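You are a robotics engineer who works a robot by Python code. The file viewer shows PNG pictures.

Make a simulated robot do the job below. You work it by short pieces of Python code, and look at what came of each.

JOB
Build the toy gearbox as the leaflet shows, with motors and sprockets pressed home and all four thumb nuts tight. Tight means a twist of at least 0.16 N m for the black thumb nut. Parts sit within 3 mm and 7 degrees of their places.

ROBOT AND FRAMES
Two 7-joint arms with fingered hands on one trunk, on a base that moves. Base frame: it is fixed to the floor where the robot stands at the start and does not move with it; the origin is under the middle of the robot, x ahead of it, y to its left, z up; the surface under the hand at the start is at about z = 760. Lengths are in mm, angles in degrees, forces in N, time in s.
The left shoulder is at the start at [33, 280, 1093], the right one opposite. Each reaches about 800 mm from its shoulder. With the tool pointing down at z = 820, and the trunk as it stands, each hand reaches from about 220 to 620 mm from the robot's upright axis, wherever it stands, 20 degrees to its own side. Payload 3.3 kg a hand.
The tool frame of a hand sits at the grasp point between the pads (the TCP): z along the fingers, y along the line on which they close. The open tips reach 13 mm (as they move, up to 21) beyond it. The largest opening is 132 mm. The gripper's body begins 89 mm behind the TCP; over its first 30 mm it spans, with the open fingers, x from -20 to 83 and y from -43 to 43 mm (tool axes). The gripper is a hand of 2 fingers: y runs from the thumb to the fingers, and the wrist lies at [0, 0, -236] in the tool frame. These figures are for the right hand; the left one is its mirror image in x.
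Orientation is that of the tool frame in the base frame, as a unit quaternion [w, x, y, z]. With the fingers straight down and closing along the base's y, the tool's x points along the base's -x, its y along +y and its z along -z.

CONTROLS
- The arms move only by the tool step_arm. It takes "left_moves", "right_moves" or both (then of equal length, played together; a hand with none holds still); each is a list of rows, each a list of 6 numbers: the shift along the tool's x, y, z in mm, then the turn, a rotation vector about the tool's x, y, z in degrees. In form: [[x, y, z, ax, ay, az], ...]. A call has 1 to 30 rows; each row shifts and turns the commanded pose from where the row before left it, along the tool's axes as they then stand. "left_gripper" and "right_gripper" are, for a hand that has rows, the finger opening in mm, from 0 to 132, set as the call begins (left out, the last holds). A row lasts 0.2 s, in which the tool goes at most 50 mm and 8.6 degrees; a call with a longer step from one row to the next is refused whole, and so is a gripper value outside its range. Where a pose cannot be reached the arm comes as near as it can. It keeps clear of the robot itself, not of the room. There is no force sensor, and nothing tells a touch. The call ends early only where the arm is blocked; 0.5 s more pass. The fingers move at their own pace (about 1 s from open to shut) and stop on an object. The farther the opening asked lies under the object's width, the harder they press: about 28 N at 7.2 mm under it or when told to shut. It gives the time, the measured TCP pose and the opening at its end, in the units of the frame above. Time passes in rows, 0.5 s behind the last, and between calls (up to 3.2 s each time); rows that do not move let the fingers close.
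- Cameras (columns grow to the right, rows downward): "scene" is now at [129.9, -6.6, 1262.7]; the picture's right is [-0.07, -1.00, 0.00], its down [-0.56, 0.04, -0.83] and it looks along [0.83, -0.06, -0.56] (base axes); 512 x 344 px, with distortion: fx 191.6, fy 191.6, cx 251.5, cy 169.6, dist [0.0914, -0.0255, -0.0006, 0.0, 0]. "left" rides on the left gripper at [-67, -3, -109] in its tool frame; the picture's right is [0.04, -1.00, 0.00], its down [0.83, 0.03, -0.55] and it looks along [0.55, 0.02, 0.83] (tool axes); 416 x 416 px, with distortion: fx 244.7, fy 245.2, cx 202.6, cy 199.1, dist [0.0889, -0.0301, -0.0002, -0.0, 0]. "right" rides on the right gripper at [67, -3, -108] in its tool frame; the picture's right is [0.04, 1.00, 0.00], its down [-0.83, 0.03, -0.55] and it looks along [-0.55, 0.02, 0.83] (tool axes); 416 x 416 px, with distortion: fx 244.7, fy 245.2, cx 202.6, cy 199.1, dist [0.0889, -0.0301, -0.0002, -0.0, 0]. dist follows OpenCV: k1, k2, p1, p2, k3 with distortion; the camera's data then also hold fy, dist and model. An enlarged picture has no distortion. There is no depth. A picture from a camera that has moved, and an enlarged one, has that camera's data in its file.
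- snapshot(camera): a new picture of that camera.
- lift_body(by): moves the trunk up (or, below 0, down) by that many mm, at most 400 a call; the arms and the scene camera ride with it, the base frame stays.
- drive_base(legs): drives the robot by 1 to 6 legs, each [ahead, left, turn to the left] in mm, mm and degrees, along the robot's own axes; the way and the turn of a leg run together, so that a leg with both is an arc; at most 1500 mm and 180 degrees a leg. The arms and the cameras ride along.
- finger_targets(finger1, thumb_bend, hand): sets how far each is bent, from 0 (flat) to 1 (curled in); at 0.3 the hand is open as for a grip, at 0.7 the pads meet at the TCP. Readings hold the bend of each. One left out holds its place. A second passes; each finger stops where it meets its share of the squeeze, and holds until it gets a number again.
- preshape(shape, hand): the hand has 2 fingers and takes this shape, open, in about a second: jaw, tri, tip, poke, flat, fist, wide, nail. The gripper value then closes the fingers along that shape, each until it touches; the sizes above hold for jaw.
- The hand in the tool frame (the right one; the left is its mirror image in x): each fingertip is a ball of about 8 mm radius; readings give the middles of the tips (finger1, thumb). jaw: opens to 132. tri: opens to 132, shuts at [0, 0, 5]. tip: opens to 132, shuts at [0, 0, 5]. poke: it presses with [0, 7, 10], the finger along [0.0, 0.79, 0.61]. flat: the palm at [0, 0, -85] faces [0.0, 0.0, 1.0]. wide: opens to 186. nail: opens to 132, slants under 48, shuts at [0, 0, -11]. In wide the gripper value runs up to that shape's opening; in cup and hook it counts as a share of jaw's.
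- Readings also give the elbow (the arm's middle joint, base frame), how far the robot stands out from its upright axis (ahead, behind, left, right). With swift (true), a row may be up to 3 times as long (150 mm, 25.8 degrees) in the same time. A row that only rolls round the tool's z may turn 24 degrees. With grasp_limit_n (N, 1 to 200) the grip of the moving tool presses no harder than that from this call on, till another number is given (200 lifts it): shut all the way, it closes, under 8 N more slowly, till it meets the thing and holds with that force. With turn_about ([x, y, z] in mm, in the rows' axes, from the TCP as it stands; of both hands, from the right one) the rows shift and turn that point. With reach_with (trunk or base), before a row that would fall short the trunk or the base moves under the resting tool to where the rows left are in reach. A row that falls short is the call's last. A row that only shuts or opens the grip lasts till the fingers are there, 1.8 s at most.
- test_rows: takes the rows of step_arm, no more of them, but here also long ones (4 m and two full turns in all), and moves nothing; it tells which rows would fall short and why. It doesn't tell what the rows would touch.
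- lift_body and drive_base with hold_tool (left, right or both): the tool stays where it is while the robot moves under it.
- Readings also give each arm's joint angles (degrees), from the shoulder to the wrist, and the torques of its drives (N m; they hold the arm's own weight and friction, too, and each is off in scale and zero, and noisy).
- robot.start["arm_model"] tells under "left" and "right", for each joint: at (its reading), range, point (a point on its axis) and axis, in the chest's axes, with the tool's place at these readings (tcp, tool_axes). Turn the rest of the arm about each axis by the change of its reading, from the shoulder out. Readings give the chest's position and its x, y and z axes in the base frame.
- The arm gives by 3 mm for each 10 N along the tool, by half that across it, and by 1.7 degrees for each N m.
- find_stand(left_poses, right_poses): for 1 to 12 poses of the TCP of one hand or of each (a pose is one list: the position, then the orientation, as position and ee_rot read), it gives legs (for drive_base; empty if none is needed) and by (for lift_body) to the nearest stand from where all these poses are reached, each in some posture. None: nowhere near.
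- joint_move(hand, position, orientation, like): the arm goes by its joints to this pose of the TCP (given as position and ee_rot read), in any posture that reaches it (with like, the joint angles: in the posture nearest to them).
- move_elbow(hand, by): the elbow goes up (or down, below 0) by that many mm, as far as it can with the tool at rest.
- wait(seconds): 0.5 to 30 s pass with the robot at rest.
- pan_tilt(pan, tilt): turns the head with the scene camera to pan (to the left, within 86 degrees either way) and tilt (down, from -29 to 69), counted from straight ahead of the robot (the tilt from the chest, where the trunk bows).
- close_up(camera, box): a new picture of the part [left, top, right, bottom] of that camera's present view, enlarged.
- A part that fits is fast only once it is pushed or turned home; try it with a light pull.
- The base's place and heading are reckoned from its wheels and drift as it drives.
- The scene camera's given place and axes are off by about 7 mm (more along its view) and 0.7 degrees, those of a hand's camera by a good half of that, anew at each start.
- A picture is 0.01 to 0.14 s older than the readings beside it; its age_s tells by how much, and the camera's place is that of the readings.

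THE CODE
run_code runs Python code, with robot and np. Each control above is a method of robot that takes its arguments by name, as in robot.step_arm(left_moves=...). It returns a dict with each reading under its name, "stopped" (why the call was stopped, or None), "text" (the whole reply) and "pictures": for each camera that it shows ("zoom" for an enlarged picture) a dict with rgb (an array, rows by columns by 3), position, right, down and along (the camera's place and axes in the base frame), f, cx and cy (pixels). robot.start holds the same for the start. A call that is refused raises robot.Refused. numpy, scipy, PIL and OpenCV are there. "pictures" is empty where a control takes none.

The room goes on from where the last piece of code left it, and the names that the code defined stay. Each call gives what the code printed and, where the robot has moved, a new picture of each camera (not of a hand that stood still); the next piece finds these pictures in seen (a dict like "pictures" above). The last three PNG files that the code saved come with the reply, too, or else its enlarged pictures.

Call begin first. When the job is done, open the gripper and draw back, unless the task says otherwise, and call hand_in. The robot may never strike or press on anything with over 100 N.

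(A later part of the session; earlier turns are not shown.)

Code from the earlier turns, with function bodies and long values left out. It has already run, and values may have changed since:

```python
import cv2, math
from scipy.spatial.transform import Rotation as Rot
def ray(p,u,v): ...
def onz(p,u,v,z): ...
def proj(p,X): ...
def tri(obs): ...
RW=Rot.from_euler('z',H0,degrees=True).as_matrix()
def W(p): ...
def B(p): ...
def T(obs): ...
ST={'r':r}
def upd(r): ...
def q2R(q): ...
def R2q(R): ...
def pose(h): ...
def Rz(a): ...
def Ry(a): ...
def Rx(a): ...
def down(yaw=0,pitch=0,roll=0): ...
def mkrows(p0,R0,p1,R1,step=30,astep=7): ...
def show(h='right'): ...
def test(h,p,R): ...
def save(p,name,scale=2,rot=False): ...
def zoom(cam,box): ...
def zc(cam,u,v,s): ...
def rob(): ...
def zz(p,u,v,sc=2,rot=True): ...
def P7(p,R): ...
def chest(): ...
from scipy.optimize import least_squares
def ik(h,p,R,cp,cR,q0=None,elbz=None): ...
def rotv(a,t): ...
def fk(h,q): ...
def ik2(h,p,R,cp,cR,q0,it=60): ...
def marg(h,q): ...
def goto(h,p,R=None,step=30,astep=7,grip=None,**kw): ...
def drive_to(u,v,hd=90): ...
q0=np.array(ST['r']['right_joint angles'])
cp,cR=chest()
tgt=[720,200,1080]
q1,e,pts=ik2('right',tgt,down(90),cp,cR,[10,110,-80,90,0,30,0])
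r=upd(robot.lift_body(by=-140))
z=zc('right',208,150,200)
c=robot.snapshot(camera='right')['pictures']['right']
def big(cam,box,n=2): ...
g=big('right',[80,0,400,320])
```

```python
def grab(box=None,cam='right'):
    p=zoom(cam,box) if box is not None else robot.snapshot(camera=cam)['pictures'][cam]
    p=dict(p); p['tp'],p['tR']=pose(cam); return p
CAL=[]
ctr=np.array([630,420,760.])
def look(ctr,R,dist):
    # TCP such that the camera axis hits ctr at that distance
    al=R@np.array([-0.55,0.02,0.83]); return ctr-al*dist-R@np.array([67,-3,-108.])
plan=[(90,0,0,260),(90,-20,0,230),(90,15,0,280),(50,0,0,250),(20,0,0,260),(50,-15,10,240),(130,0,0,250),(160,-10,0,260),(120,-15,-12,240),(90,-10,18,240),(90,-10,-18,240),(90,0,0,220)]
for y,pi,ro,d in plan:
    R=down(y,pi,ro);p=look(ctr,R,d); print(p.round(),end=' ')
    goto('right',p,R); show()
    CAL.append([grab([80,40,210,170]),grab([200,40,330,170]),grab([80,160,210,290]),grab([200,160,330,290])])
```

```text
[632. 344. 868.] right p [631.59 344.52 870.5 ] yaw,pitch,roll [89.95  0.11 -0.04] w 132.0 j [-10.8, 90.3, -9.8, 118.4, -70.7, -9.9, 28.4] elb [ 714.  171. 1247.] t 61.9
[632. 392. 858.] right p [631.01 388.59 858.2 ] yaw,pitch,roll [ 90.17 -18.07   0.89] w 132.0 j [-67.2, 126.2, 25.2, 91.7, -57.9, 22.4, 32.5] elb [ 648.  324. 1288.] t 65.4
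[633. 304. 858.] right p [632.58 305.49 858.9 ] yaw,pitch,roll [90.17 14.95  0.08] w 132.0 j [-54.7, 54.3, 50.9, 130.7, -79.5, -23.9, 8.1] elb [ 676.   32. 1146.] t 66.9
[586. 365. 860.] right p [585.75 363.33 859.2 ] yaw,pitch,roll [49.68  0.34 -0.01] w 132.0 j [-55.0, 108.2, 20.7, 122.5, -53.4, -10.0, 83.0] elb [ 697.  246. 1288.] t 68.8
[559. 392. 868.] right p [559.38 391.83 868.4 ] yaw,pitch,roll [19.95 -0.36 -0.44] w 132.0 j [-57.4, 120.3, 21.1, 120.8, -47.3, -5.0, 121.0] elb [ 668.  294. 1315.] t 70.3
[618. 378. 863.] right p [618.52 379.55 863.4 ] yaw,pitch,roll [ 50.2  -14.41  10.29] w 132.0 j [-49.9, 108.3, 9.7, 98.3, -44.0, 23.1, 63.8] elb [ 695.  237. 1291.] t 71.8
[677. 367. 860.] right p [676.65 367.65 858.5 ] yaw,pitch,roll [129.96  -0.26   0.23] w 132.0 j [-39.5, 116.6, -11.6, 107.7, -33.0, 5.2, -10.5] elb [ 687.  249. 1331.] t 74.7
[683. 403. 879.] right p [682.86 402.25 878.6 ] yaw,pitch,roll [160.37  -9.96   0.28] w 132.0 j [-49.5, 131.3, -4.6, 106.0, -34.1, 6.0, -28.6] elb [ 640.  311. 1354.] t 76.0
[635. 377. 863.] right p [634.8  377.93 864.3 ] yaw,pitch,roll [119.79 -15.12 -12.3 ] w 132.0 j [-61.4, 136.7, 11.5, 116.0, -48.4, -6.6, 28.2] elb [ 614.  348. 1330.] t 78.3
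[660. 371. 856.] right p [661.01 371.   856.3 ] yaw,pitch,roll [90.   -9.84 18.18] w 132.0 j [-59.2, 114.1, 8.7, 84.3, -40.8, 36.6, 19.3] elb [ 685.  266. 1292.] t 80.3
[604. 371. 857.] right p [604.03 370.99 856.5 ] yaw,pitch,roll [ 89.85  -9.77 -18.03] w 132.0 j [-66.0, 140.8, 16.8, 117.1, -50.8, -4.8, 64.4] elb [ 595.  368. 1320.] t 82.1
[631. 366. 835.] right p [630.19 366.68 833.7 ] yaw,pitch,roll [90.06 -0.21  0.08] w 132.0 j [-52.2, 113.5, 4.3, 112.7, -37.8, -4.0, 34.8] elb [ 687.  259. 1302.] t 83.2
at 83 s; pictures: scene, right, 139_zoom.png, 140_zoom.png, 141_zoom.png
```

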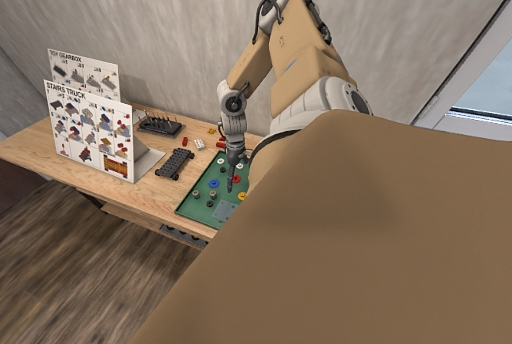

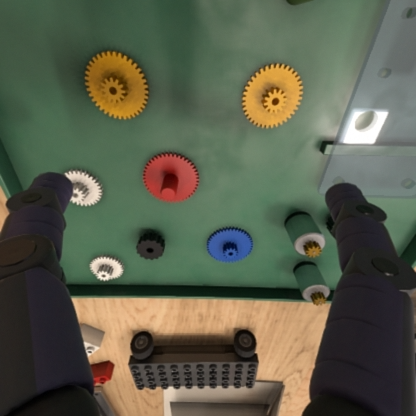

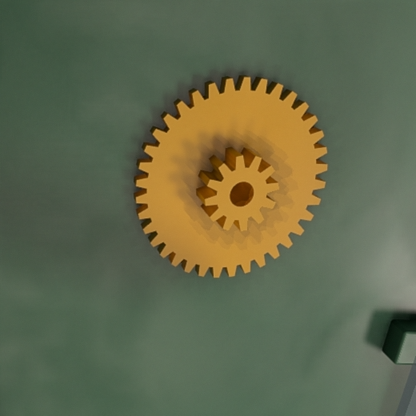

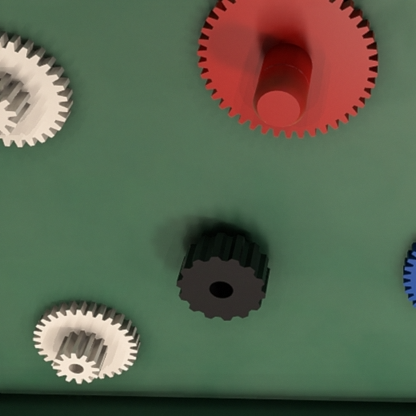

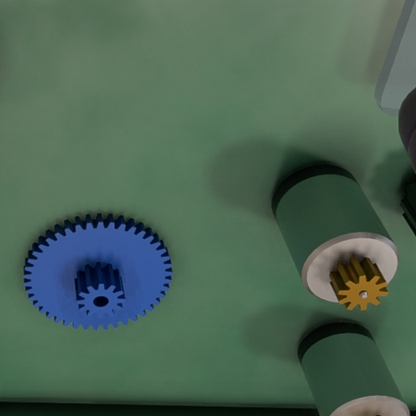

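```python
HE=dict(dr=np.zeros(3),dt=np.zeros(3))
def camg(p):
    R=RW.T@np.array([p['right'],p['down'],p['along']],float).T
    U,_,Vt=np.linalg.svd(R); return W(p['position']),U@Vt
def cam(p,he=None):
    if 'C' in p and he is None: return p['C'],p['Rc']
    he=he or HE; C,R=camg(p)
    return C+R@he['dt'], R@Rot.from_rotvec(he['dr'],degrees=True).as_matrix()
def pj(p,X,he=None,CR=None):
    C,R=CR if CR is not None else cam(p,he); d=(np.asarray(X,float)-C)@R
    x=d[...,0]/d[...,2];y=d[...,1]/d[...,2]
    ds=p.get('dist',None)
    if ds is not None:
        r2=x*x+y*y; k=1+ds[0]*r2+ds[1]*r2*r2+ds[4]*r2**3
        x,y=x*k+2*ds[2]*x*y+ds[3]*(r2+2*x*x), y*k+ds[2]*(r2+2*y*y)+2*ds[3]*x*y
    return np.stack([p['f']*x+p['cx'],p.get('fy',p['f'])*y+p['cy']],-1)
def wray(p,u,v):
    C,R=cam(p); f=p['f']; fy=p.get('fy',f)
    if p.get('dist',None) is not None:
        xy=cv2.undistortPoints(np.array([[[u,v]]],float),np.array([[f,0,p['cx']],[0,fy,p['cy']],[0,0,1.]]),np.array(p['dist'],float))[0,0]
    else: xy=((u-p['cx'])/f,(v-p['cy'])/fy)
    r=R@[xy[0],xy[1],1]; return C,r/np.linalg.norm(r)
def wz(p,u,v,z):
    o,r=wray(p,u,v); return o+r*(z-o[2])/r[2]
def wtri(obs):
    A=np.zeros((3,3));b=np.zeros(3); rs=[wray(*o) for o in obs]
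    for o,r in rs:
        M=np.eye(3)-np.outer(r,r);A+=M;b+=M@o
    X=np.linalg.solve(A,b); return X,[round(float(np.linalg.norm(np.cross(X-o,r))),2) for o,r in rs]
def ortho(p,X,half,res=0.1):
    # picture of plane z=X[2]; columns = +u, rows = -v  (seen from above)
    n=int(round(half/res)); a=np.arange(-n,n+1)*res
    G=np.stack(list(np.meshgrid(X[0]+a,X[1]-a))+[np.full((2*n+1,2*n+1),X[2])],-1)
    uv=pj(p,G).astype(np.float32)
    ok=(uv[...,0]>=0)&(uv[...,0]<=p['rgb'].shape[1]-1)&(uv[...,1]>=0)&(uv[...,1]<=p['rgb'].shape[0]-1)
    return cv2.remap(p['rgb'],uv[...,0],uv[...,1],cv2.INTER_CUBIC),ok
def bestpic(ps,X):
    b=None
    for p in ps:
        uv=pj(p,X); m=min(uv[0],uv[1],415-uv[0],415-uv[1])
        if b is None or m>b[0]: b=(m,p)
    return b[1],b[0]
c=seen['right']
FE=dict(y1=wz(c,113,90,773),y2=wz(c,276,101,773),red=wz(c,169,193,783),blue=wz(c,231,251,773),nut=wz(c,150,249,770),w1=wz(c,104,275,773),w2=wz(c,76,191,773),m1=wz(c,313,249,797))
print(FE)
def sheet(FE,half=9,res=0.15):
    rows=[]
    for k,X in FE.items():
        rows.append(np.hstack([ortho(bestpic(v,X)[0],X,half,res)[0] for v in CAL]))
    save(np.vstack(rows),'a.png',1)
sheet(FE,10,0.18)
```

```text
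{'y1': array([686.42, 329.84, 773.  ]), 'y2': array([583.17, 331.97, 773.  ]), 'red': array([653.32, 397.87, 783.  ]), 'blue': array([597.86, 467.02, 773.  ]), 'nut': array([675.3 , 470.09, 770.  ]), 'w1': array([722.87, 504.15, 773.  ]), 'w2': array([727.33, 405.2 , 773.  ]), 'm1': array([537.85, 437.52, 797.  ])}
at 83 s; pictures: a.png
```

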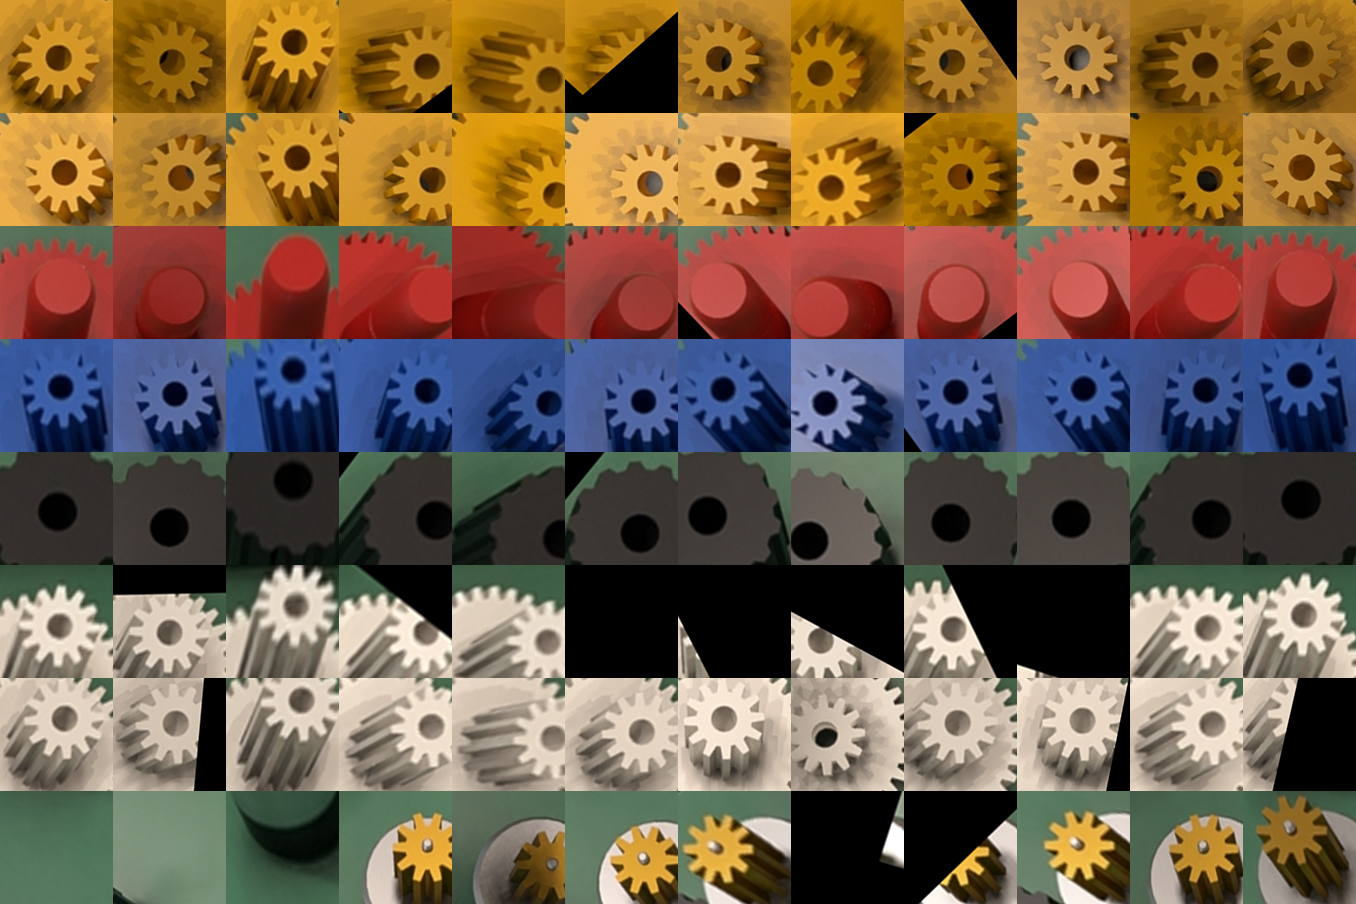

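```python
def orthoall(ps,X,half,res):
    out=None
    for p in ps:
        im,ok=ortho(p,X,half,res)
        if out is None: out=np.zeros_like(im)
        out[ok]=im[ok]
    return out
ims=[orthoall(CAL[i],[600,420,763],130,0.6) for i in (0,1,2,3,4,11)]
save(np.vstack([np.hstack(ims[:3]),np.hstack(ims[3:])]),'a.png',1)
save(orthoall(sum(g,[]),[600,420,763],130,0.4),'b.png',1)
```

```text
at 83 s; pictures: a.png, b.png
```

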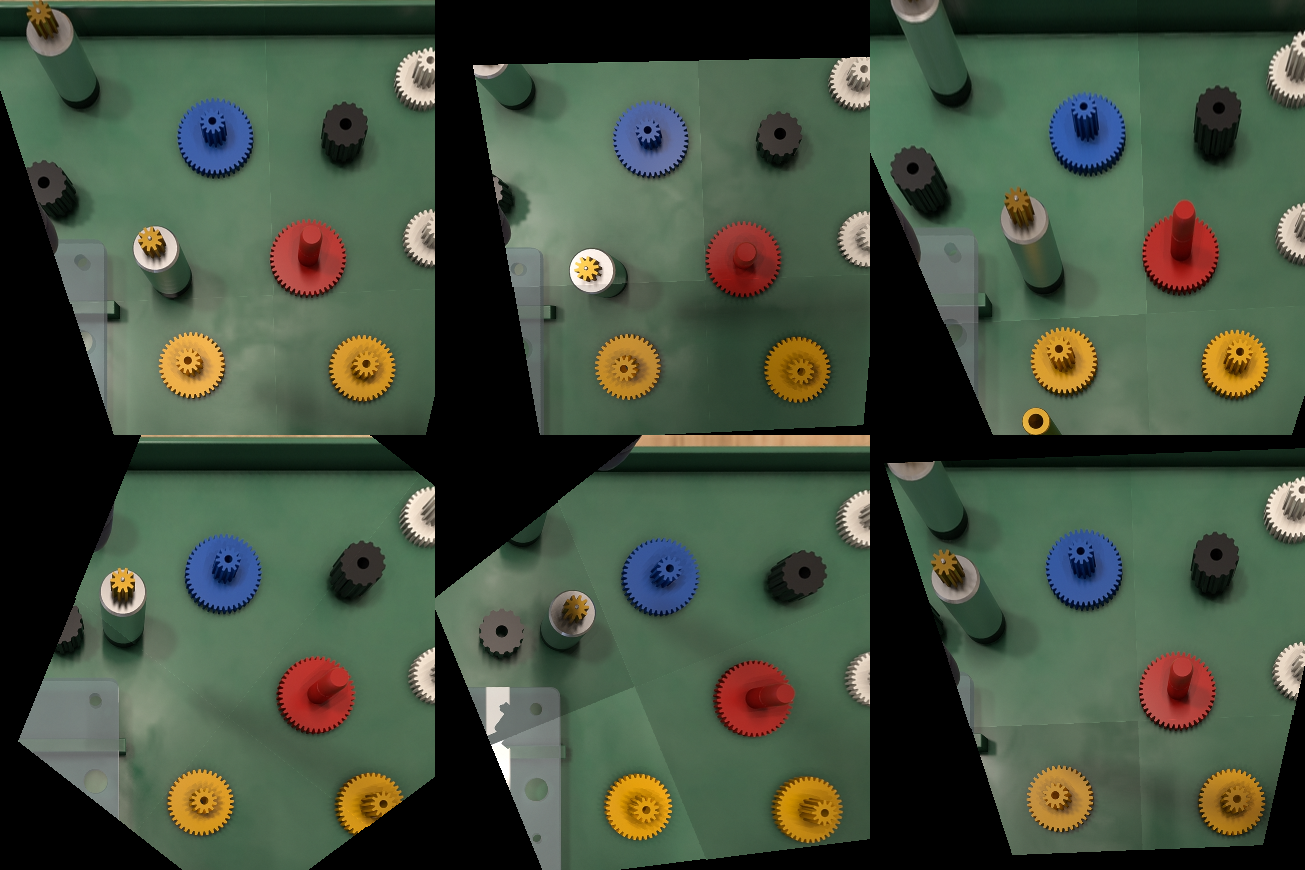

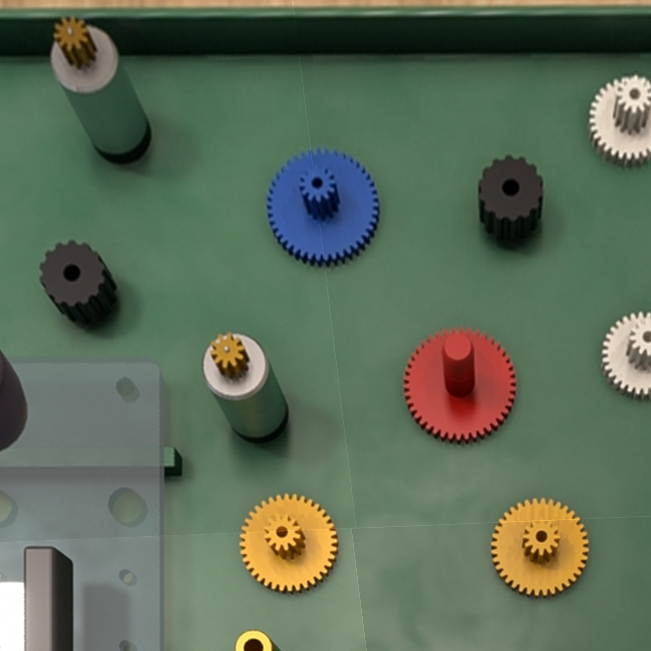

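```python
from scipy import ndimage as ndi
def grad(im,s=1.0):
    f=cv2.GaussianBlur(im.astype(np.float32),(0,0),s)
    return cv2.Sobel(f,cv2.CV_32F,1,0,ksize=3)/8,cv2.Sobel(f,cv2.CV_32F,0,1,ksize=3)/8
def circ(p,X,r,search=3,res=0.08,pol=1,arc=(0,360),freeR=True,loga=True,ch=None):
    # finds a horizontal circle near X; pol=+1: darker inside, -1: brighter inside, 0: any
    half=r+search+1.5
    im,ok=ortho(p,X,half,res); n=im.shape[0]//2
    f=im.astype(np.float32)
    f=f.mean(2) if ch is None else f@np.array(ch,np.float32)
    if loga: f=40*np.log(np.maximum(f,0)+15)
    gx,gy=grad(f,1.2); okk=cv2.erode(ok.astype(np.uint8),np.ones((9,9)))>0; gx*=okk;gy*=okk
    th=np.radians(np.linspace(arc[0],arc[1],72,endpoint=False)); cs,sn=np.cos(th),-np.sin(th)
    m=int(search/res); sc=np.zeros((2*m+1,2*m+1),np.float32)
    for a,b in zip(cs,sn):
        x=int(round(n+a*r/res));y=int(round(n+b*r/res))
        gr=gx[y-m:y+m+1,x-m:x+m+1]*a+gy[y-m:y+m+1,x-m:x+m+1]*b
        gr=abs(gr) if pol==0 else gr*pol
        sc+=np.sign(gr)*np.sqrt(abs(gr))
    iy,ix=np.unravel_index(sc.argmax(),sc.shape); c=np.array([n+ix-m,n+iy-m],float); rr=r/res
    for it in range(3):
        t=np.arange(-0.5/res,0.5/res+.01,0.25)*(1 if it==0 else 0.7)
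        xs=c[0]+np.outer(cs,rr+t);ys=c[1]+np.outer(sn,rr+t)
        gr=ndi.map_coordinates(gx,[ys,xs],order=1)*cs[:,None]+ndi.map_coordinates(gy,[ys,xs],order=1)*sn[:,None]
        gr=abs(gr) if pol==0 else gr*pol
        k=gr.argmax(1); w=np.sqrt(np.maximum(gr.max(1),0))*((k>0)&(k<len(t)-1)); d=t[k]
        A=np.c_[cs,sn,np.ones(len(cs))] if freeR else np.c_[cs,sn]
        ww=w.copy()
        for j in range(5):
            s_=np.linalg.lstsq(A*ww[:,None],d*ww,rcond=None)[0]; e=d-A@s_; ww=w/np.sqrt(1+(e*res/0.08)**2)
        c+=s_[:2]
        if freeR: rr+=s_[2]
    Xo=np.array([X[0]+(c[0]-n)*res,X[1]-(c[1]-n)*res,X[2]])
    q=float(np.mean((abs(e)*res<0.15)&(w>0.3*np.median(w))&(w>0)))
    return Xo,rr*res,q
RAD=dict(y1=2.2,y2=2.2,blue=2.2,nut=3.3,w1=2.2,w2=2.2)
def collect(search):
    OB=[]
    for k,r_ in RAD.items():
        out=[]
        for i,v in enumerate(CAL):
            p,m=bestpic(v,FE[k])
            if m<12: out.append('--');continue
            X,rr,q=circ(p,FE[k],r_,search)
            uv=pj(p,X)
            if q>0.75 and min(uv.min(),415-uv.max())>12: OB.append((k,i,p,uv))
            out.append(f'{rr:.2f}/{q:.1f}')
        print(k,*out)
    return OB
OB=collect(9)
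def calib(OB,perview=0):
    ks=list(RAD); nv=len(CAL)
    G=[camg(o[2]) for o in OB]
    def f(x):
        dR=Rot.from_rotvec(x[:3],degrees=True).as_matrix(); P=x[6:6+3*len(ks)].reshape(-1,3); e=[]
        pv=x[6+3*len(ks):].reshape(-1,6)
        for (k,i,p,uv),(C,R) in zip(OB,G):
            C2=C+R@x[3:6];R2=R@dR
            if perview: C2=C2+pv[i,:3]; R2=Rot.from_rotvec(pv[i,3:],degrees=True).as_matrix()@R2
            e.append((pj(p,P[ks.index(k)],CR=(C2,R2))-uv)/0.5)
        if perview: e.append((pv/[.3,.3,.3,.1,.1,.1]).ravel())
        return np.concatenate(e)
    x0=np.r_[HE['dr'],HE['dt'],np.concatenate([FE[k] for k in ks]),np.zeros(6*nv*perview)]
    s=least_squares(f,x0,loss='soft_l1',f_scale=2)
    HE['dr']=s.x[:3];HE['dt']=s.x[3:6]
    for j,k in enumerate(ks): FE[k]=s.x[6+3*j:9+3*j]
    e=s.fun[:2*len(OB)].reshape(-1,2)*0.5
    print(HE,'rms px',np.sqrt((e**2).mean()),'med',np.median(abs(e)))
    print({k:FE[k] for k in ks})
    if perview: print(s.x[6+3*len(ks):].reshape(-1,6)); print('sd',np.sqrt(np.diag(np.linalg.inv(s.jac.T@s.jac)))[:6])
    return e
e=calib(OB)
OB=collect(2); e=calib(OB); e=calib(OB,1)
```

```text
y1 2.29/1.0 2.29/1.0 2.25/1.0 2.26/1.0 2.25/1.0 -- 2.28/1.0 2.28/1.0 2.28/1.0 2.29/1.0 2.29/1.0 2.35/1.0
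y2 2.26/1.0 2.28/1.0 2.25/1.0 2.29/1.0 2.30/1.0 2.29/1.0 2.21/1.0 2.21/1.0 2.25/1.0 2.24/1.0 2.27/1.0 2.33/1.0
blue 2.04/1.0 2.08/1.0 1.95/0.8 2.12/1.0 2.16/1.0 2.07/1.0 2.02/0.9 1.97/1.0 2.08/1.0 2.05/1.0 2.12/1.0 2.12/1.0
nut 3.29/1.0 3.34/1.0 3.26/0.7 3.31/1.0 3.17/0.5 3.31/1.0 3.31/1.0 3.27/1.0 3.33/1.0 3.28/1.0 3.35/1.0 3.38/1.0
w1 2.13/1.0 2.22/1.0 2.04/0.7 -- 2.17/1.0 -- -- -- -- -- 2.19/1.0 2.19/1.0
w2 2.23/1.0 2.29/1.0 2.17/1.0 2.22/1.0 2.22/1.0 2.25/1.0 2.29/1.0 2.24/0.8 2.28/1.0 2.28/1.0 2.26/1.0 --
{'dr': array([-0.32,  0.4 , -0.66]), 'dt': array([-0.78, -4.7 , -7.32])} rms px 2.131833088149482 med 1.176478807449243
{'y1': array([688.26, 324.07, 776.84]), 'y2': array([585.92, 324.55, 776.67]), 'blue': array([597.83, 463.03, 776.7 ]), 'nut': array([674.24, 461.  , 777.85]), 'w1': array([721.86, 498.71, 778.25]), 'w2': array([729.35, 403.5 , 776.74])}
y1 2.29/1.0 2.31/1.0 2.23/1.0 2.27/1.0 2.27/1.0 -- 2.28/1.0 2.29/1.0 2.30/1.0 2.30/1.0 2.30/1.0 2.35/1.0
y2 2.26/1.0 2.30/1.0 2.23/1.0 2.29/1.0 2.30/1.0 2.30/1.0 2.21/1.0 2.23/1.0 2.27/1.0 2.26/1.0 2.28/1.0 2.33/1.0
blue 2.06/1.0 2.11/1.0 1.94/0.8 2.13/1.0 2.17/1.0 2.10/1.0 2.03/0.9 1.99/1.0 2.10/1.0 2.08/1.0 2.14/1.0 2.13/1.0
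nut 3.25/1.0 3.32/1.0 3.17/0.8 3.26/1.0 3.28/1.0 3.30/1.0 3.25/1.0 3.23/1.0 3.29/1.0 3.26/1.0 3.29/1.0 3.33/1.0
w1 2.13/1.0 2.23/1.0 2.02/0.7 -- 2.17/1.0 -- -- -- -- -- 2.19/1.0 2.19/1.0
w2 2.25/1.0 2.31/1.0 2.18/1.0 2.23/1.0 2.24/1.0 2.28/1.0 2.29/1.0 2.25/0.8 2.30/1.0 2.30/1.0 2.27/1.0 --
{'dr': array([-0.3 ,  0.4 , -0.74]), 'dt': array([-0.83, -4.64, -7.33])} rms px 2.1142435450437396 med 1.25428588846205
{'y1': array([688.41, 324.13, 776.87]), 'y2': array([586.06, 324.48, 776.62]), 'blue': array([597.79, 463.02, 776.61]), 'nut': array([674.3 , 461.18, 777.72]), 'w1': array([721.85, 498.9 , 778.17]), 'w2': array([729.43, 403.63, 776.75])}
{'dr': array([-0.33,  0.17, -0.07]), 'dt': array([ 0.45, -4.55,  0.03])} rms px 0.14385288926450082 med 0.09345642032140233
{'y1': array([685.31, 326.25, 776.22]), 'y2': array([585.92, 327.78, 776.33]), 'blue': array([598.99, 462.13, 776.23]), 'nut': array([673.31, 459.45, 777.2 ]), 'w1': array([720.92, 496.54, 776.16]), 'w2': array([726.05, 402.94, 776.18])}
[[ 0.41  0.46 -0.18  0.06 -0.08 -0.  ]
 [ 0.14 -0.08  0.02  0.03 -0.07 -0.08]
 [-0.24 -0.12  0.19  0.03  0.14 -0.01]
 [-0.14 -0.03 -0.06 -0.04  0.04  0.07]
 [-0.04 -0.19 -0.31 -0.1   0.11 -0.08]
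 [-0.06 -0.09  0.33  0.01 -0.02  0.01]
 [-0.1  -0.14  0.4  -0.01  0.12 -0.06]
 [ 0.08 -0.05 -0.01  0.   -0.03 -0.04]
 [ 0.1   0.08 -0.14  0.04 -0.03 -0.02]
 [-0.29 -0.15  0.28 -0.    0.06  0.18]
 [-0.38  0.7  -0.28  0.07  0.18  0.07]
 [ 0.8  -0.08 -0.18 -0.06 -0.18  0.07]]
sd [0.09 0.13 0.21 0.55 0.42 2.04]
at 83 s; pictures: none, as the robot has not moved
```

```python
def side(p,X,hw,z0,z1,res=0.1,off=0):
    # vertical plane through X (shifted by off toward the camera), facing the camera; with a z scale
    C,_=cam(p); d=np.array([X[0]-C[0],X[1]-C[1],0.]);d/=np.linalg.norm(d); rt=np.array([d[1],-d[0],0])
    a=np.arange(-hw,hw,res); zs=np.arange(z1,z0,-res)
    G=np.array([X[0],X[1],0])-d*off+a[None,:,None]*rt+zs[:,None,None]*np.array([0,0,1.])
    uv=pj(p,G).astype(np.float32); im=cv2.remap(p['rgb'],uv[...,0],uv[...,1],cv2.INTER_CUBIC)
    im=(255*(im/255.)**0.7).astype(np.uint8)
    for z in range(int(np.ceil(z0)),int(z1)):
        y=int(round((z1-z)/res)); cv2.line(im,(0,y),(12 if z%5==0 else 5,y),(255,255,0),1)
        cv2.line(im,(len(a)//2-2,y),(len(a)//2+2,y),(255,0,255) if z%5==0 else (0,255,255),1)
        if z%5==0: cv2.putText(im,str(z),(14,y+4),0,0.4,(255,255,0),1)
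    return im
def at(X,size_mm,camn='right'):
    c=grab(cam=camn); uv=pj(c,X); C,R=cam(c); d=((np.array(X)-C)@R)[2]; s=max(size_mm*245/d,30)
    s=min(s,410); u=np.clip(uv[0],s/2,416-s/2);v=np.clip(uv[1],s/2,416-s/2)
    return grab([u-s/2,v-s/2,u+s/2,v+s/2],camn)
goto('right',[640,330,900],down(90),step=20);
goto('right',[640,300,880],down(90,25),step=20,astep=4);show()
c=grab()
PP=dict(y2=(FE['y2'],19.7),blue=(FE['blue'],22.5),w2=(FE['w2'],14.7),nut=(FE['nut'],12.7),red=([652,391,776],22.5),m2=([517,496,776],12))
SP={k:at(np.r_[v[0][:2],775],70) for k,v in PP.items()}
ims=[side(SP[k],v[0],15,752,810,0.12,v[1]) for k,v in PP.items()]
ims2=[side(SP[k],v[0],15,752,810,0.12,0) for k,v in PP.items()]
save(np.vstack([np.hstack(ims),np.hstack(ims2)]),'a.png',1)
```

```text
SHORT ["right joints allow a turn about the tool's z of: [140.0, -210.0]"]
right p [642.5  300.48 879.2 ] yaw,pitch,roll [90.01 25.15  0.  ] w 132.0 j [9.3, 114.8, -87.2, 133.5, 14.9, -19.2, -2.3] elb [ 701.  133. 1348.] t 86.3
at 86 s; pictures: scene, right, a.png
```

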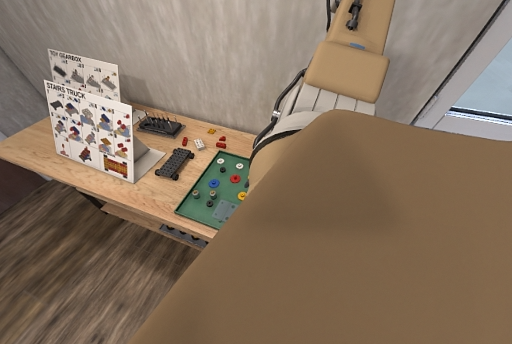

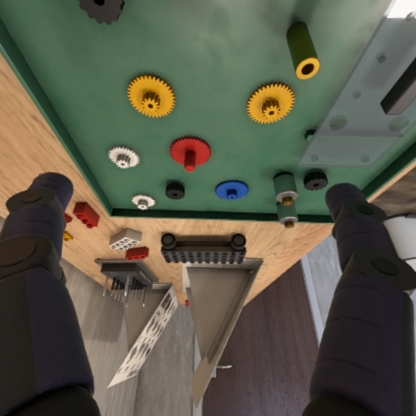

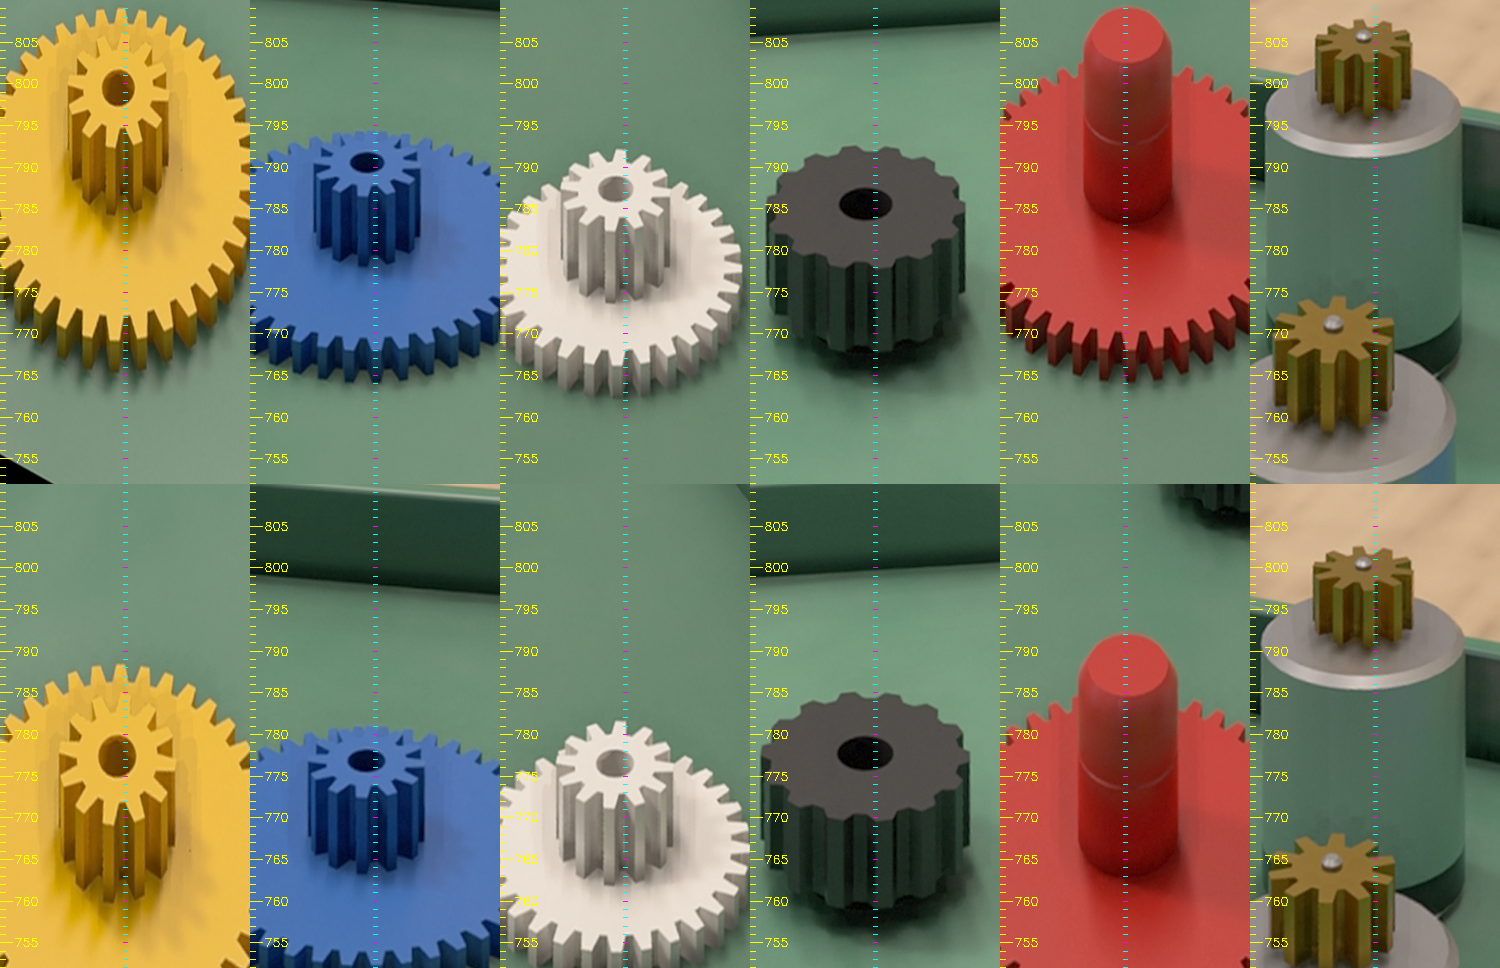

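```python
def rawrows(rows,h='right',grip=None,**kw):
    a={h+'_moves':[[float(x) for x in r_] for r_ in rows]}
    if grip is not None: a[h+'_gripper']=float(grip)
    return upd(robot.step_arm(**a,**kw))
def grip(w,h='right',**kw): return rawrows([[0]*6],h,w,**kw)
goto('right',[640,330,900],down(90,0),step=20,astep=4);show()
ims=[];FT={}
for sh in ('jaw','nail'):
    upd(robot.preshape(shape=sh,hand='right'))
    for w in (40,24,12):
        r=grip(w); print(sh,w,r['right_grip_width'],r['right_fingertips'],r['right_bend'])
        FT[sh,w]=grab([118,110,298,290]); FT[sh,w]['tips']=r['right_fingertips']; ims.append(FT[sh,w]['rgb'])
save(np.vstack([np.hstack(ims[:3]),np.hstack(ims[3:])]),'a.png',1.2)
```

```text
right p [638.79 330.32 899.8 ] yaw,pitch,roll [89.95 -0.15 -0.07] w 132.0 j [-8.1, 108.6, -23.9, 124.1, -52.8, -1.9, 32.6] elb [ 704.  186. 1333.] t 88.2
jaw 40 38.3 [[-0.2, 27.3, 4.9], [0.3, -27.9, 4.5]] [0.59, 0.58]
jaw 24 23.7 [[0.4, 19.4, 4.6], [-0.6, -19.6, 4.6]] [0.63, 0.63]
jaw 12 11.7 [[0.0, 12.2, 5.2], [0.3, -13.6, 4.0]] [0.68, 0.66]
nail 40 38.5 [[0.1, 24.8, -12.1], [0.7, -28.5, -11.1]] [0.64, 0.44]
nail 24 22.9 [[-0.5, 19.1, -11.3], [-0.6, -20.6, -11.1]] [0.69, 0.52]
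nail 12 10.0 [[-0.1, 12.0, -11.0], [0.2, -14.0, -11.8]] [0.73, 0.57]
at 100 s; pictures: scene, right, a.png
```

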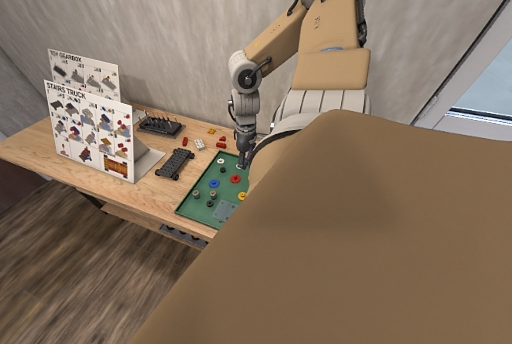

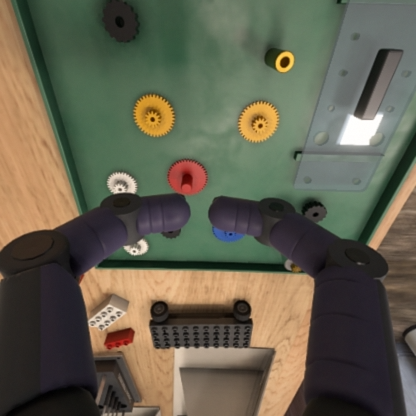

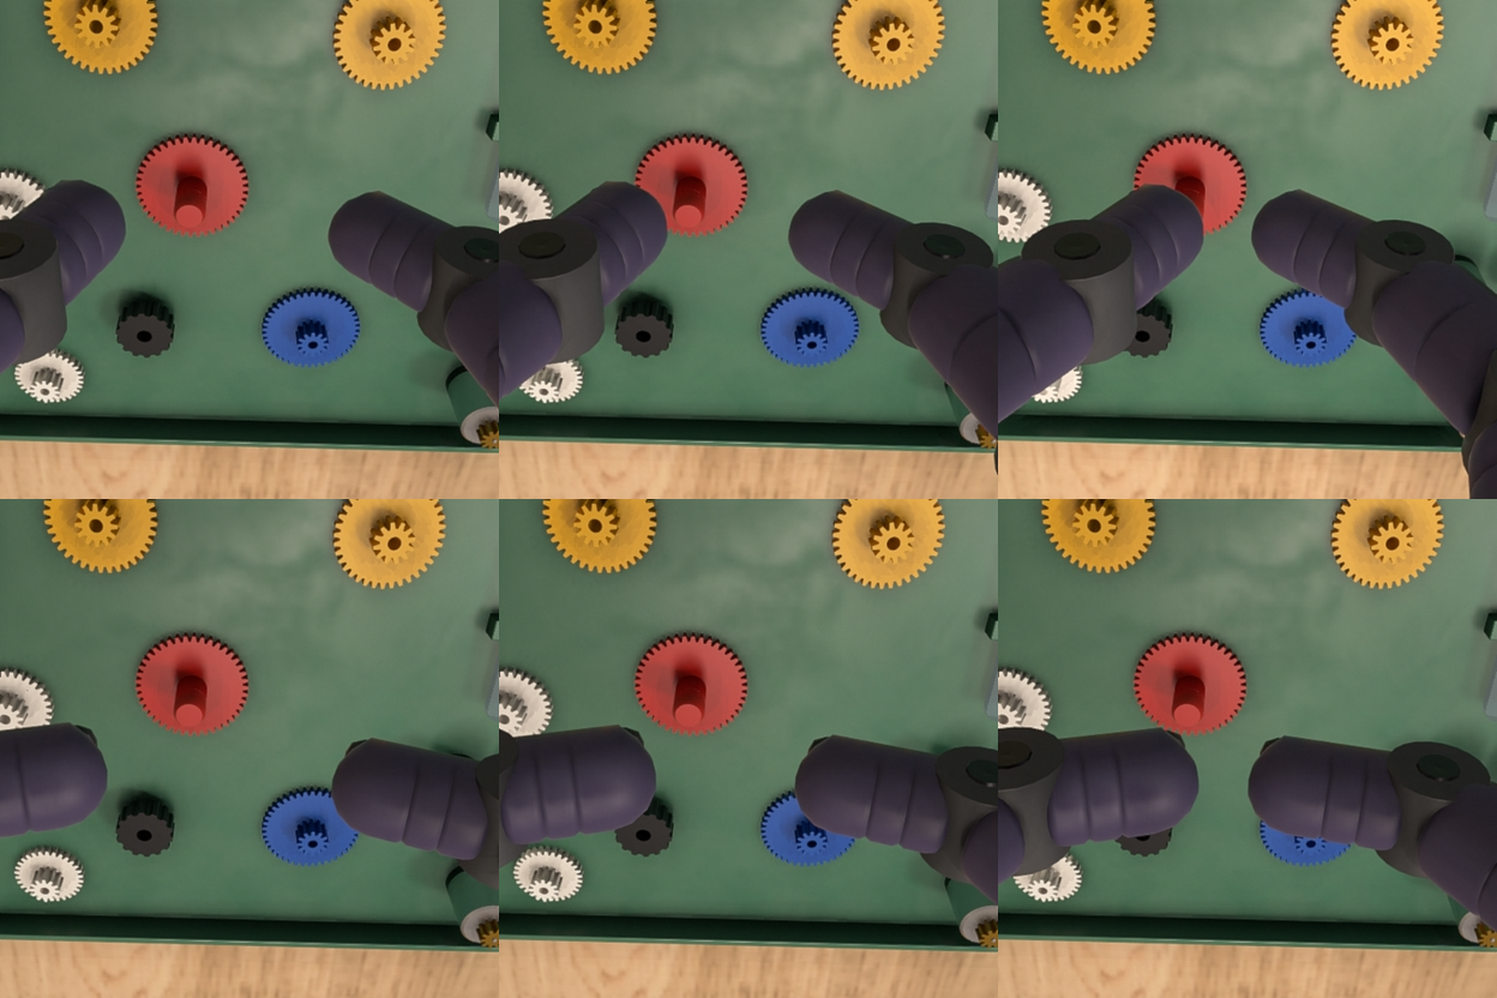

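```python
upd(robot.preshape(shape='jaw',hand='right')); grip(30)
goto('right',[700,280,940],down(90),step=20);show()
goto('right',[800,150,940],down(90),step=20);show()
r=upd(robot.lift_body(by=-100,hold_tool='right'));show();print(chest(),rob(),pose('left')[0])
def armpts(h='right'):
    cp,cR=chest(); a,b,pts,_=fk(h,ST['r'][h+'_joint angles']); return cp+pts@cR.T
print(armpts())
```

```text
right p [699.01 278.67 940.2 ] yaw,pitch,roll [90.06  0.49  0.3 ] w 30.0 j [9.8, 124.1, -54.2, 122.6, -37.3, 9.1, 19.0] elb [ 678.  137. 1399.] t 104.5
right p [802.01 150.24 941.  ] yaw,pitch,roll [89.95 -0.19 -0.17] w 30.0 j [19.2, 129.1, -89.6, 105.7, -20.5, 21.8, -6.2] elb [ 669.   91. 1406.] t 106.7
right p [802.65 151.83 941.2 ] yaw,pitch,roll [89.95 -0.23 -0.28] w 30.0 j [16.7, 144.4, -84.1, 107.2, -22.6, 36.0, -7.3] elb [ 620.   97. 1366.] t 108.8
(array([ 146.19,  119.13, 1152.9 ]), array([[-0.03, -1.  ,  0.  ],
       [ 1.  , -0.03,  0.04],
       [-0.04,  0.  ,  1.  ]])) (array([146.27, 107.53]), 91.9) [ -46.97  469.61 1068.7 ]
[[ 359.68  140.67 1152.68]
 [ 425.76  142.47 1152.57]
 [ 477.19  125.95 1221.19]
 [ 619.87   94.97 1366.27]
 [ 759.55  153.67 1235.66]
 [ 801.06  148.41 1178.71]
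 [ 801.41  148.27 1123.67]]
at 109 s; pictures: scene, right, left
```

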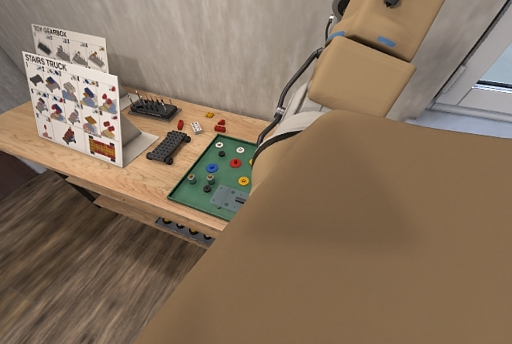

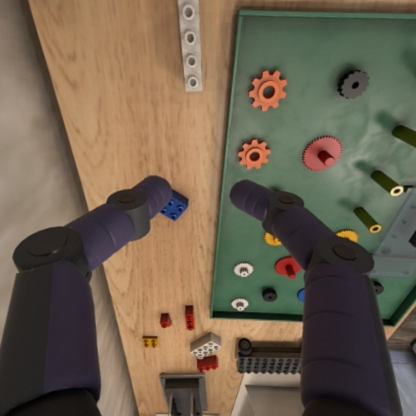

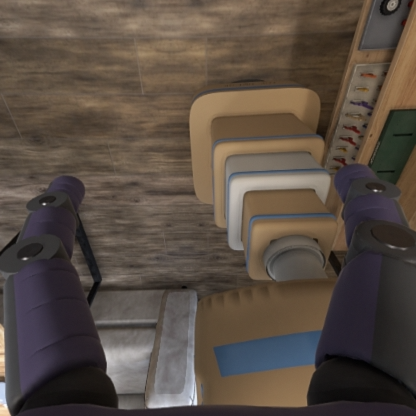

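```python
goto('right',[815,140,900],down(91.9),step=20);show()
drive_to(135,520);show()
print(armpts()[2:5])
c=grab()
```

```text
right p [813.68 139.14 900.1 ] yaw,pitch,roll [91.44  0.09  0.21] w 30.0 j [19.1, 137.5, -89.5, 103.7, -20.3, 32.2, -10.7] elb [ 644.   95. 1341.] t 109.9
rob (array([136.43, 524.41]), 90.3)
right p [805.5  537.13 899.9 ] yaw,pitch,roll [90.83  0.19  0.17] w 30.0 j [19.0, 137.4, -89.5, 103.6, -20.2, 32.3, -11.2] elb [ 634.  495. 1340.] t 113.2
[[ 477.09  532.17 1213.86]
 [ 636.34  495.14 1338.89]
 [ 769.52  540.76 1196.77]]
at 113 s; pictures: scene, right, left
```

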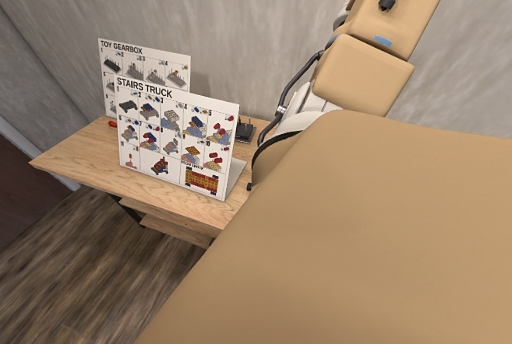

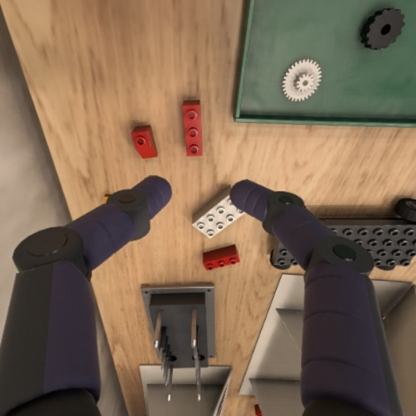

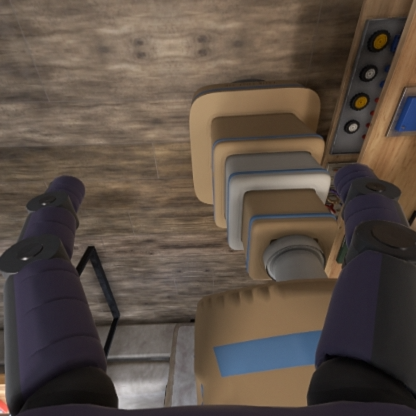

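```python
print(wz(c,145,290,765),wz(c,212,289,765),wz(c,279,275,757))
drive_to(136,830);show()
grip(100)
g=big('right',[90,0,330,240]); save(np.vstack([np.hstack([x['rgb'] for x in row]) for row in g]),'a.png',1.4)
```

```text
[878.49 799.91 765.  ] [775.46 793.47 765.  ] [675.47 764.91 757.  ]
rob (array([135.19, 829.9 ]), 89.9)
right p [804.75 841.23 900.9 ] yaw,pitch,roll [90.57  0.08  0.21] w 30.0 j [19.1, 137.5, -89.7, 103.6, -20.1, 32.3, -11.3] elb [ 632.  796. 1341.] t 115.6
at 117 s; pictures: scene, right, left, a.png
```

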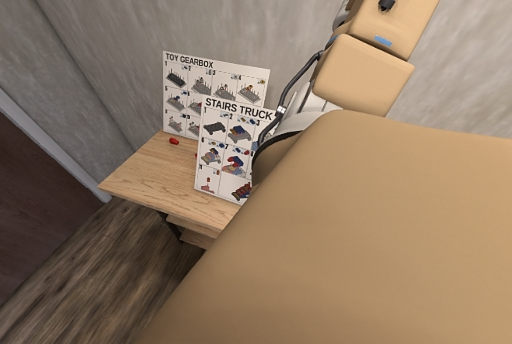

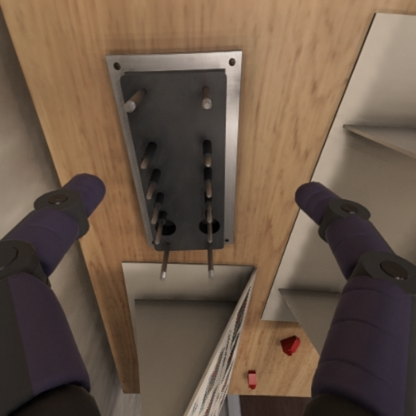

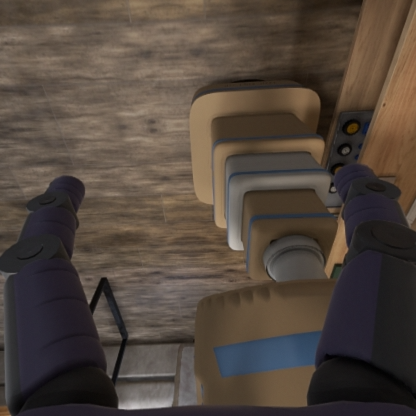

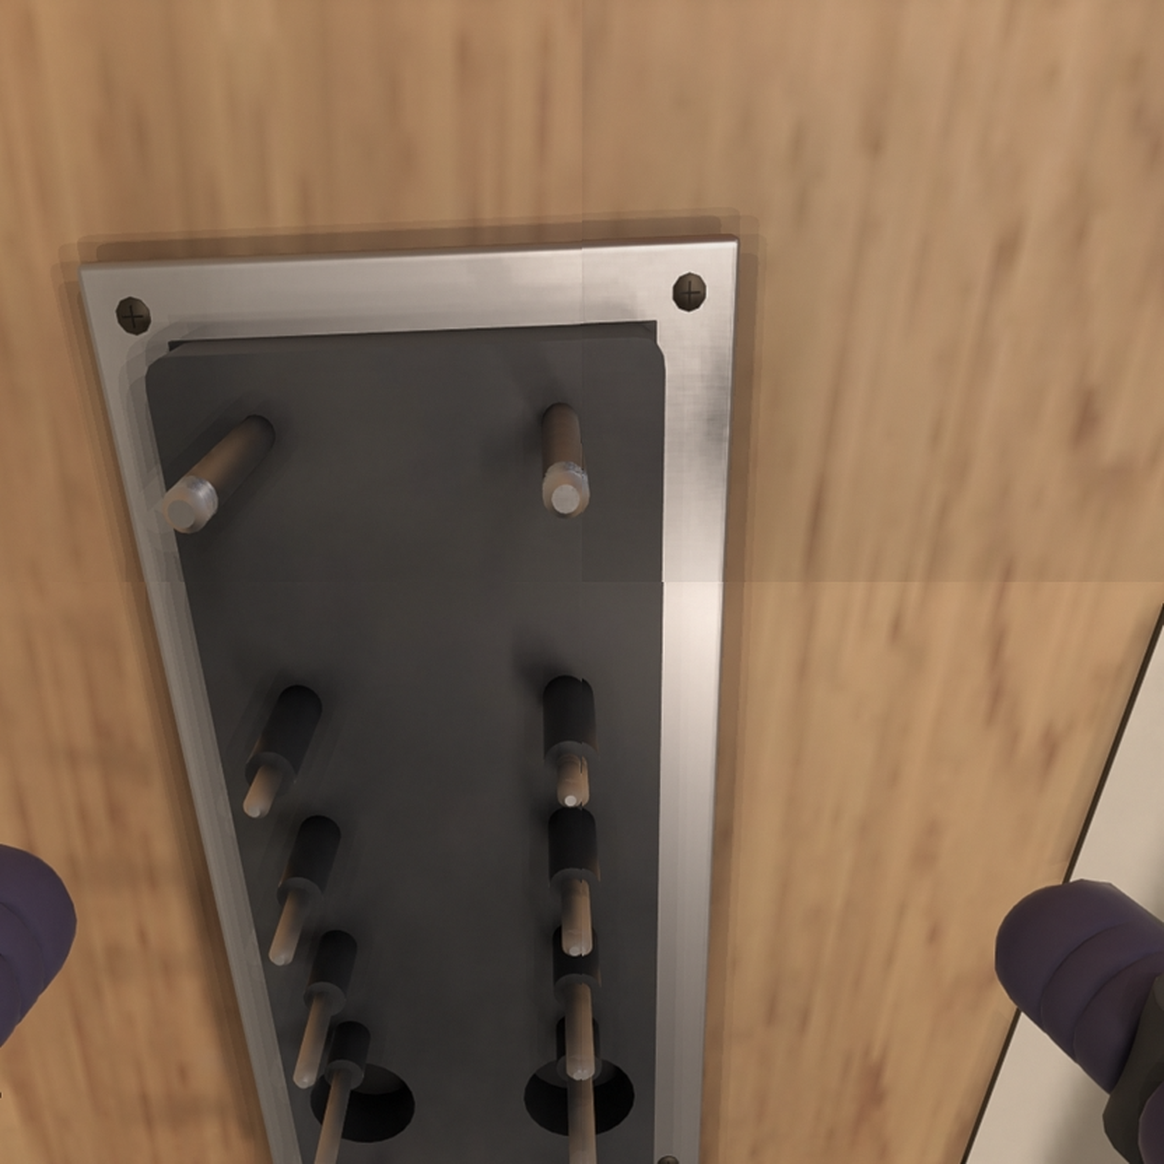

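```python
def tiles(box,nx,ny):
    l,t,r_,b=box; s=max((r_-l)/nx,(b-t)/ny)
    return [grab([max(l+j*s-4,0),max(t+i*s-4,0),min(l+(j+1)*s+4,416),min(t+(i+1)*s+4,416)]) for i in range(ny) for j in range(nx)]
def tiles_for(pts,maxs=100):
    c=grab(); uv=pj(c,np.array(pts)); l,t=np.clip(uv.min(0)-8,0,416); r_,b=np.clip(uv.max(0)+8,0,416)
    nx=int(np.ceil((r_-l)/maxs));ny=int(np.ceil((b-t)/maxs)); out=[]
    sx=(r_-l)/nx; sy=(b-t)/ny; s=max(sx,sy)+14
    for i in range(ny):
        for j in range(nx):
            u=np.clip(l+(j+.5)*sx,s/2,416-s/2);v=np.clip(t+(i+.5)*sy,s/2,416-s/2)
            out.append(grab([u-s/2,v-s/2,u+s/2,v+s/2]))
    return [c]+out
BOX=[[u,v,z] for u in (760,885) for v in (785,1025) for z in (765,)]+[[u,v,840] for u in (790,860) for v in (815,1000)]
BV=[tiles_for(BOX)]
for p,R in (([825,900,905],down(90,-15)),([850,880,900],down(125,-5)),([790,880,900],down(55,-5)),([820,810,890],down(90,12))):
    goto('right',p,R,step=15,astep=4); show()
    BV.append(tiles_for(BOX))
save(np.vstack([np.hstack([v[0]['rgb'] for v in BV[1:3]]),np.hstack([v[0]['rgb'] for v in BV[3:5]])]),'a.png',1.5)
```

```text
right p [825.56 899.61 905.7 ] yaw,pitch,roll [ 89.97 -15.28   0.02] w 98.9 j [-7.5, 131.2, -60.4, 92.6, -35.3, 38.6, -2.5] elb [ 652.  898. 1321.] t 118.9
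right p [850.17 880.72 899.5 ] yaw,pitch,roll [124.65  -5.12  -0.17] w 98.9 j [3.0, 131.8, -78.4, 93.8, -16.9, 35.0, -37.2] elb [ 650.  858. 1325.] t 121.2
right p [790.43 880.66 899.4 ] yaw,pitch,roll [55.31 -4.92  0.22] w 98.9 j [18.1, 133.6, -75.3, 102.9, -35.8, 33.2, 26.4] elb [ 645.  814. 1327.] t 125.2
right p [819.19 808.73 890.3 ] yaw,pitch,roll [90.03 11.79  0.22] w 98.9 j [35.0, 138.0, -106.3, 96.4, -12.2, 37.8, -19.8] elb [ 630.  742. 1315.] t 127.5
at 127 s; pictures: scene, right, a.png
```

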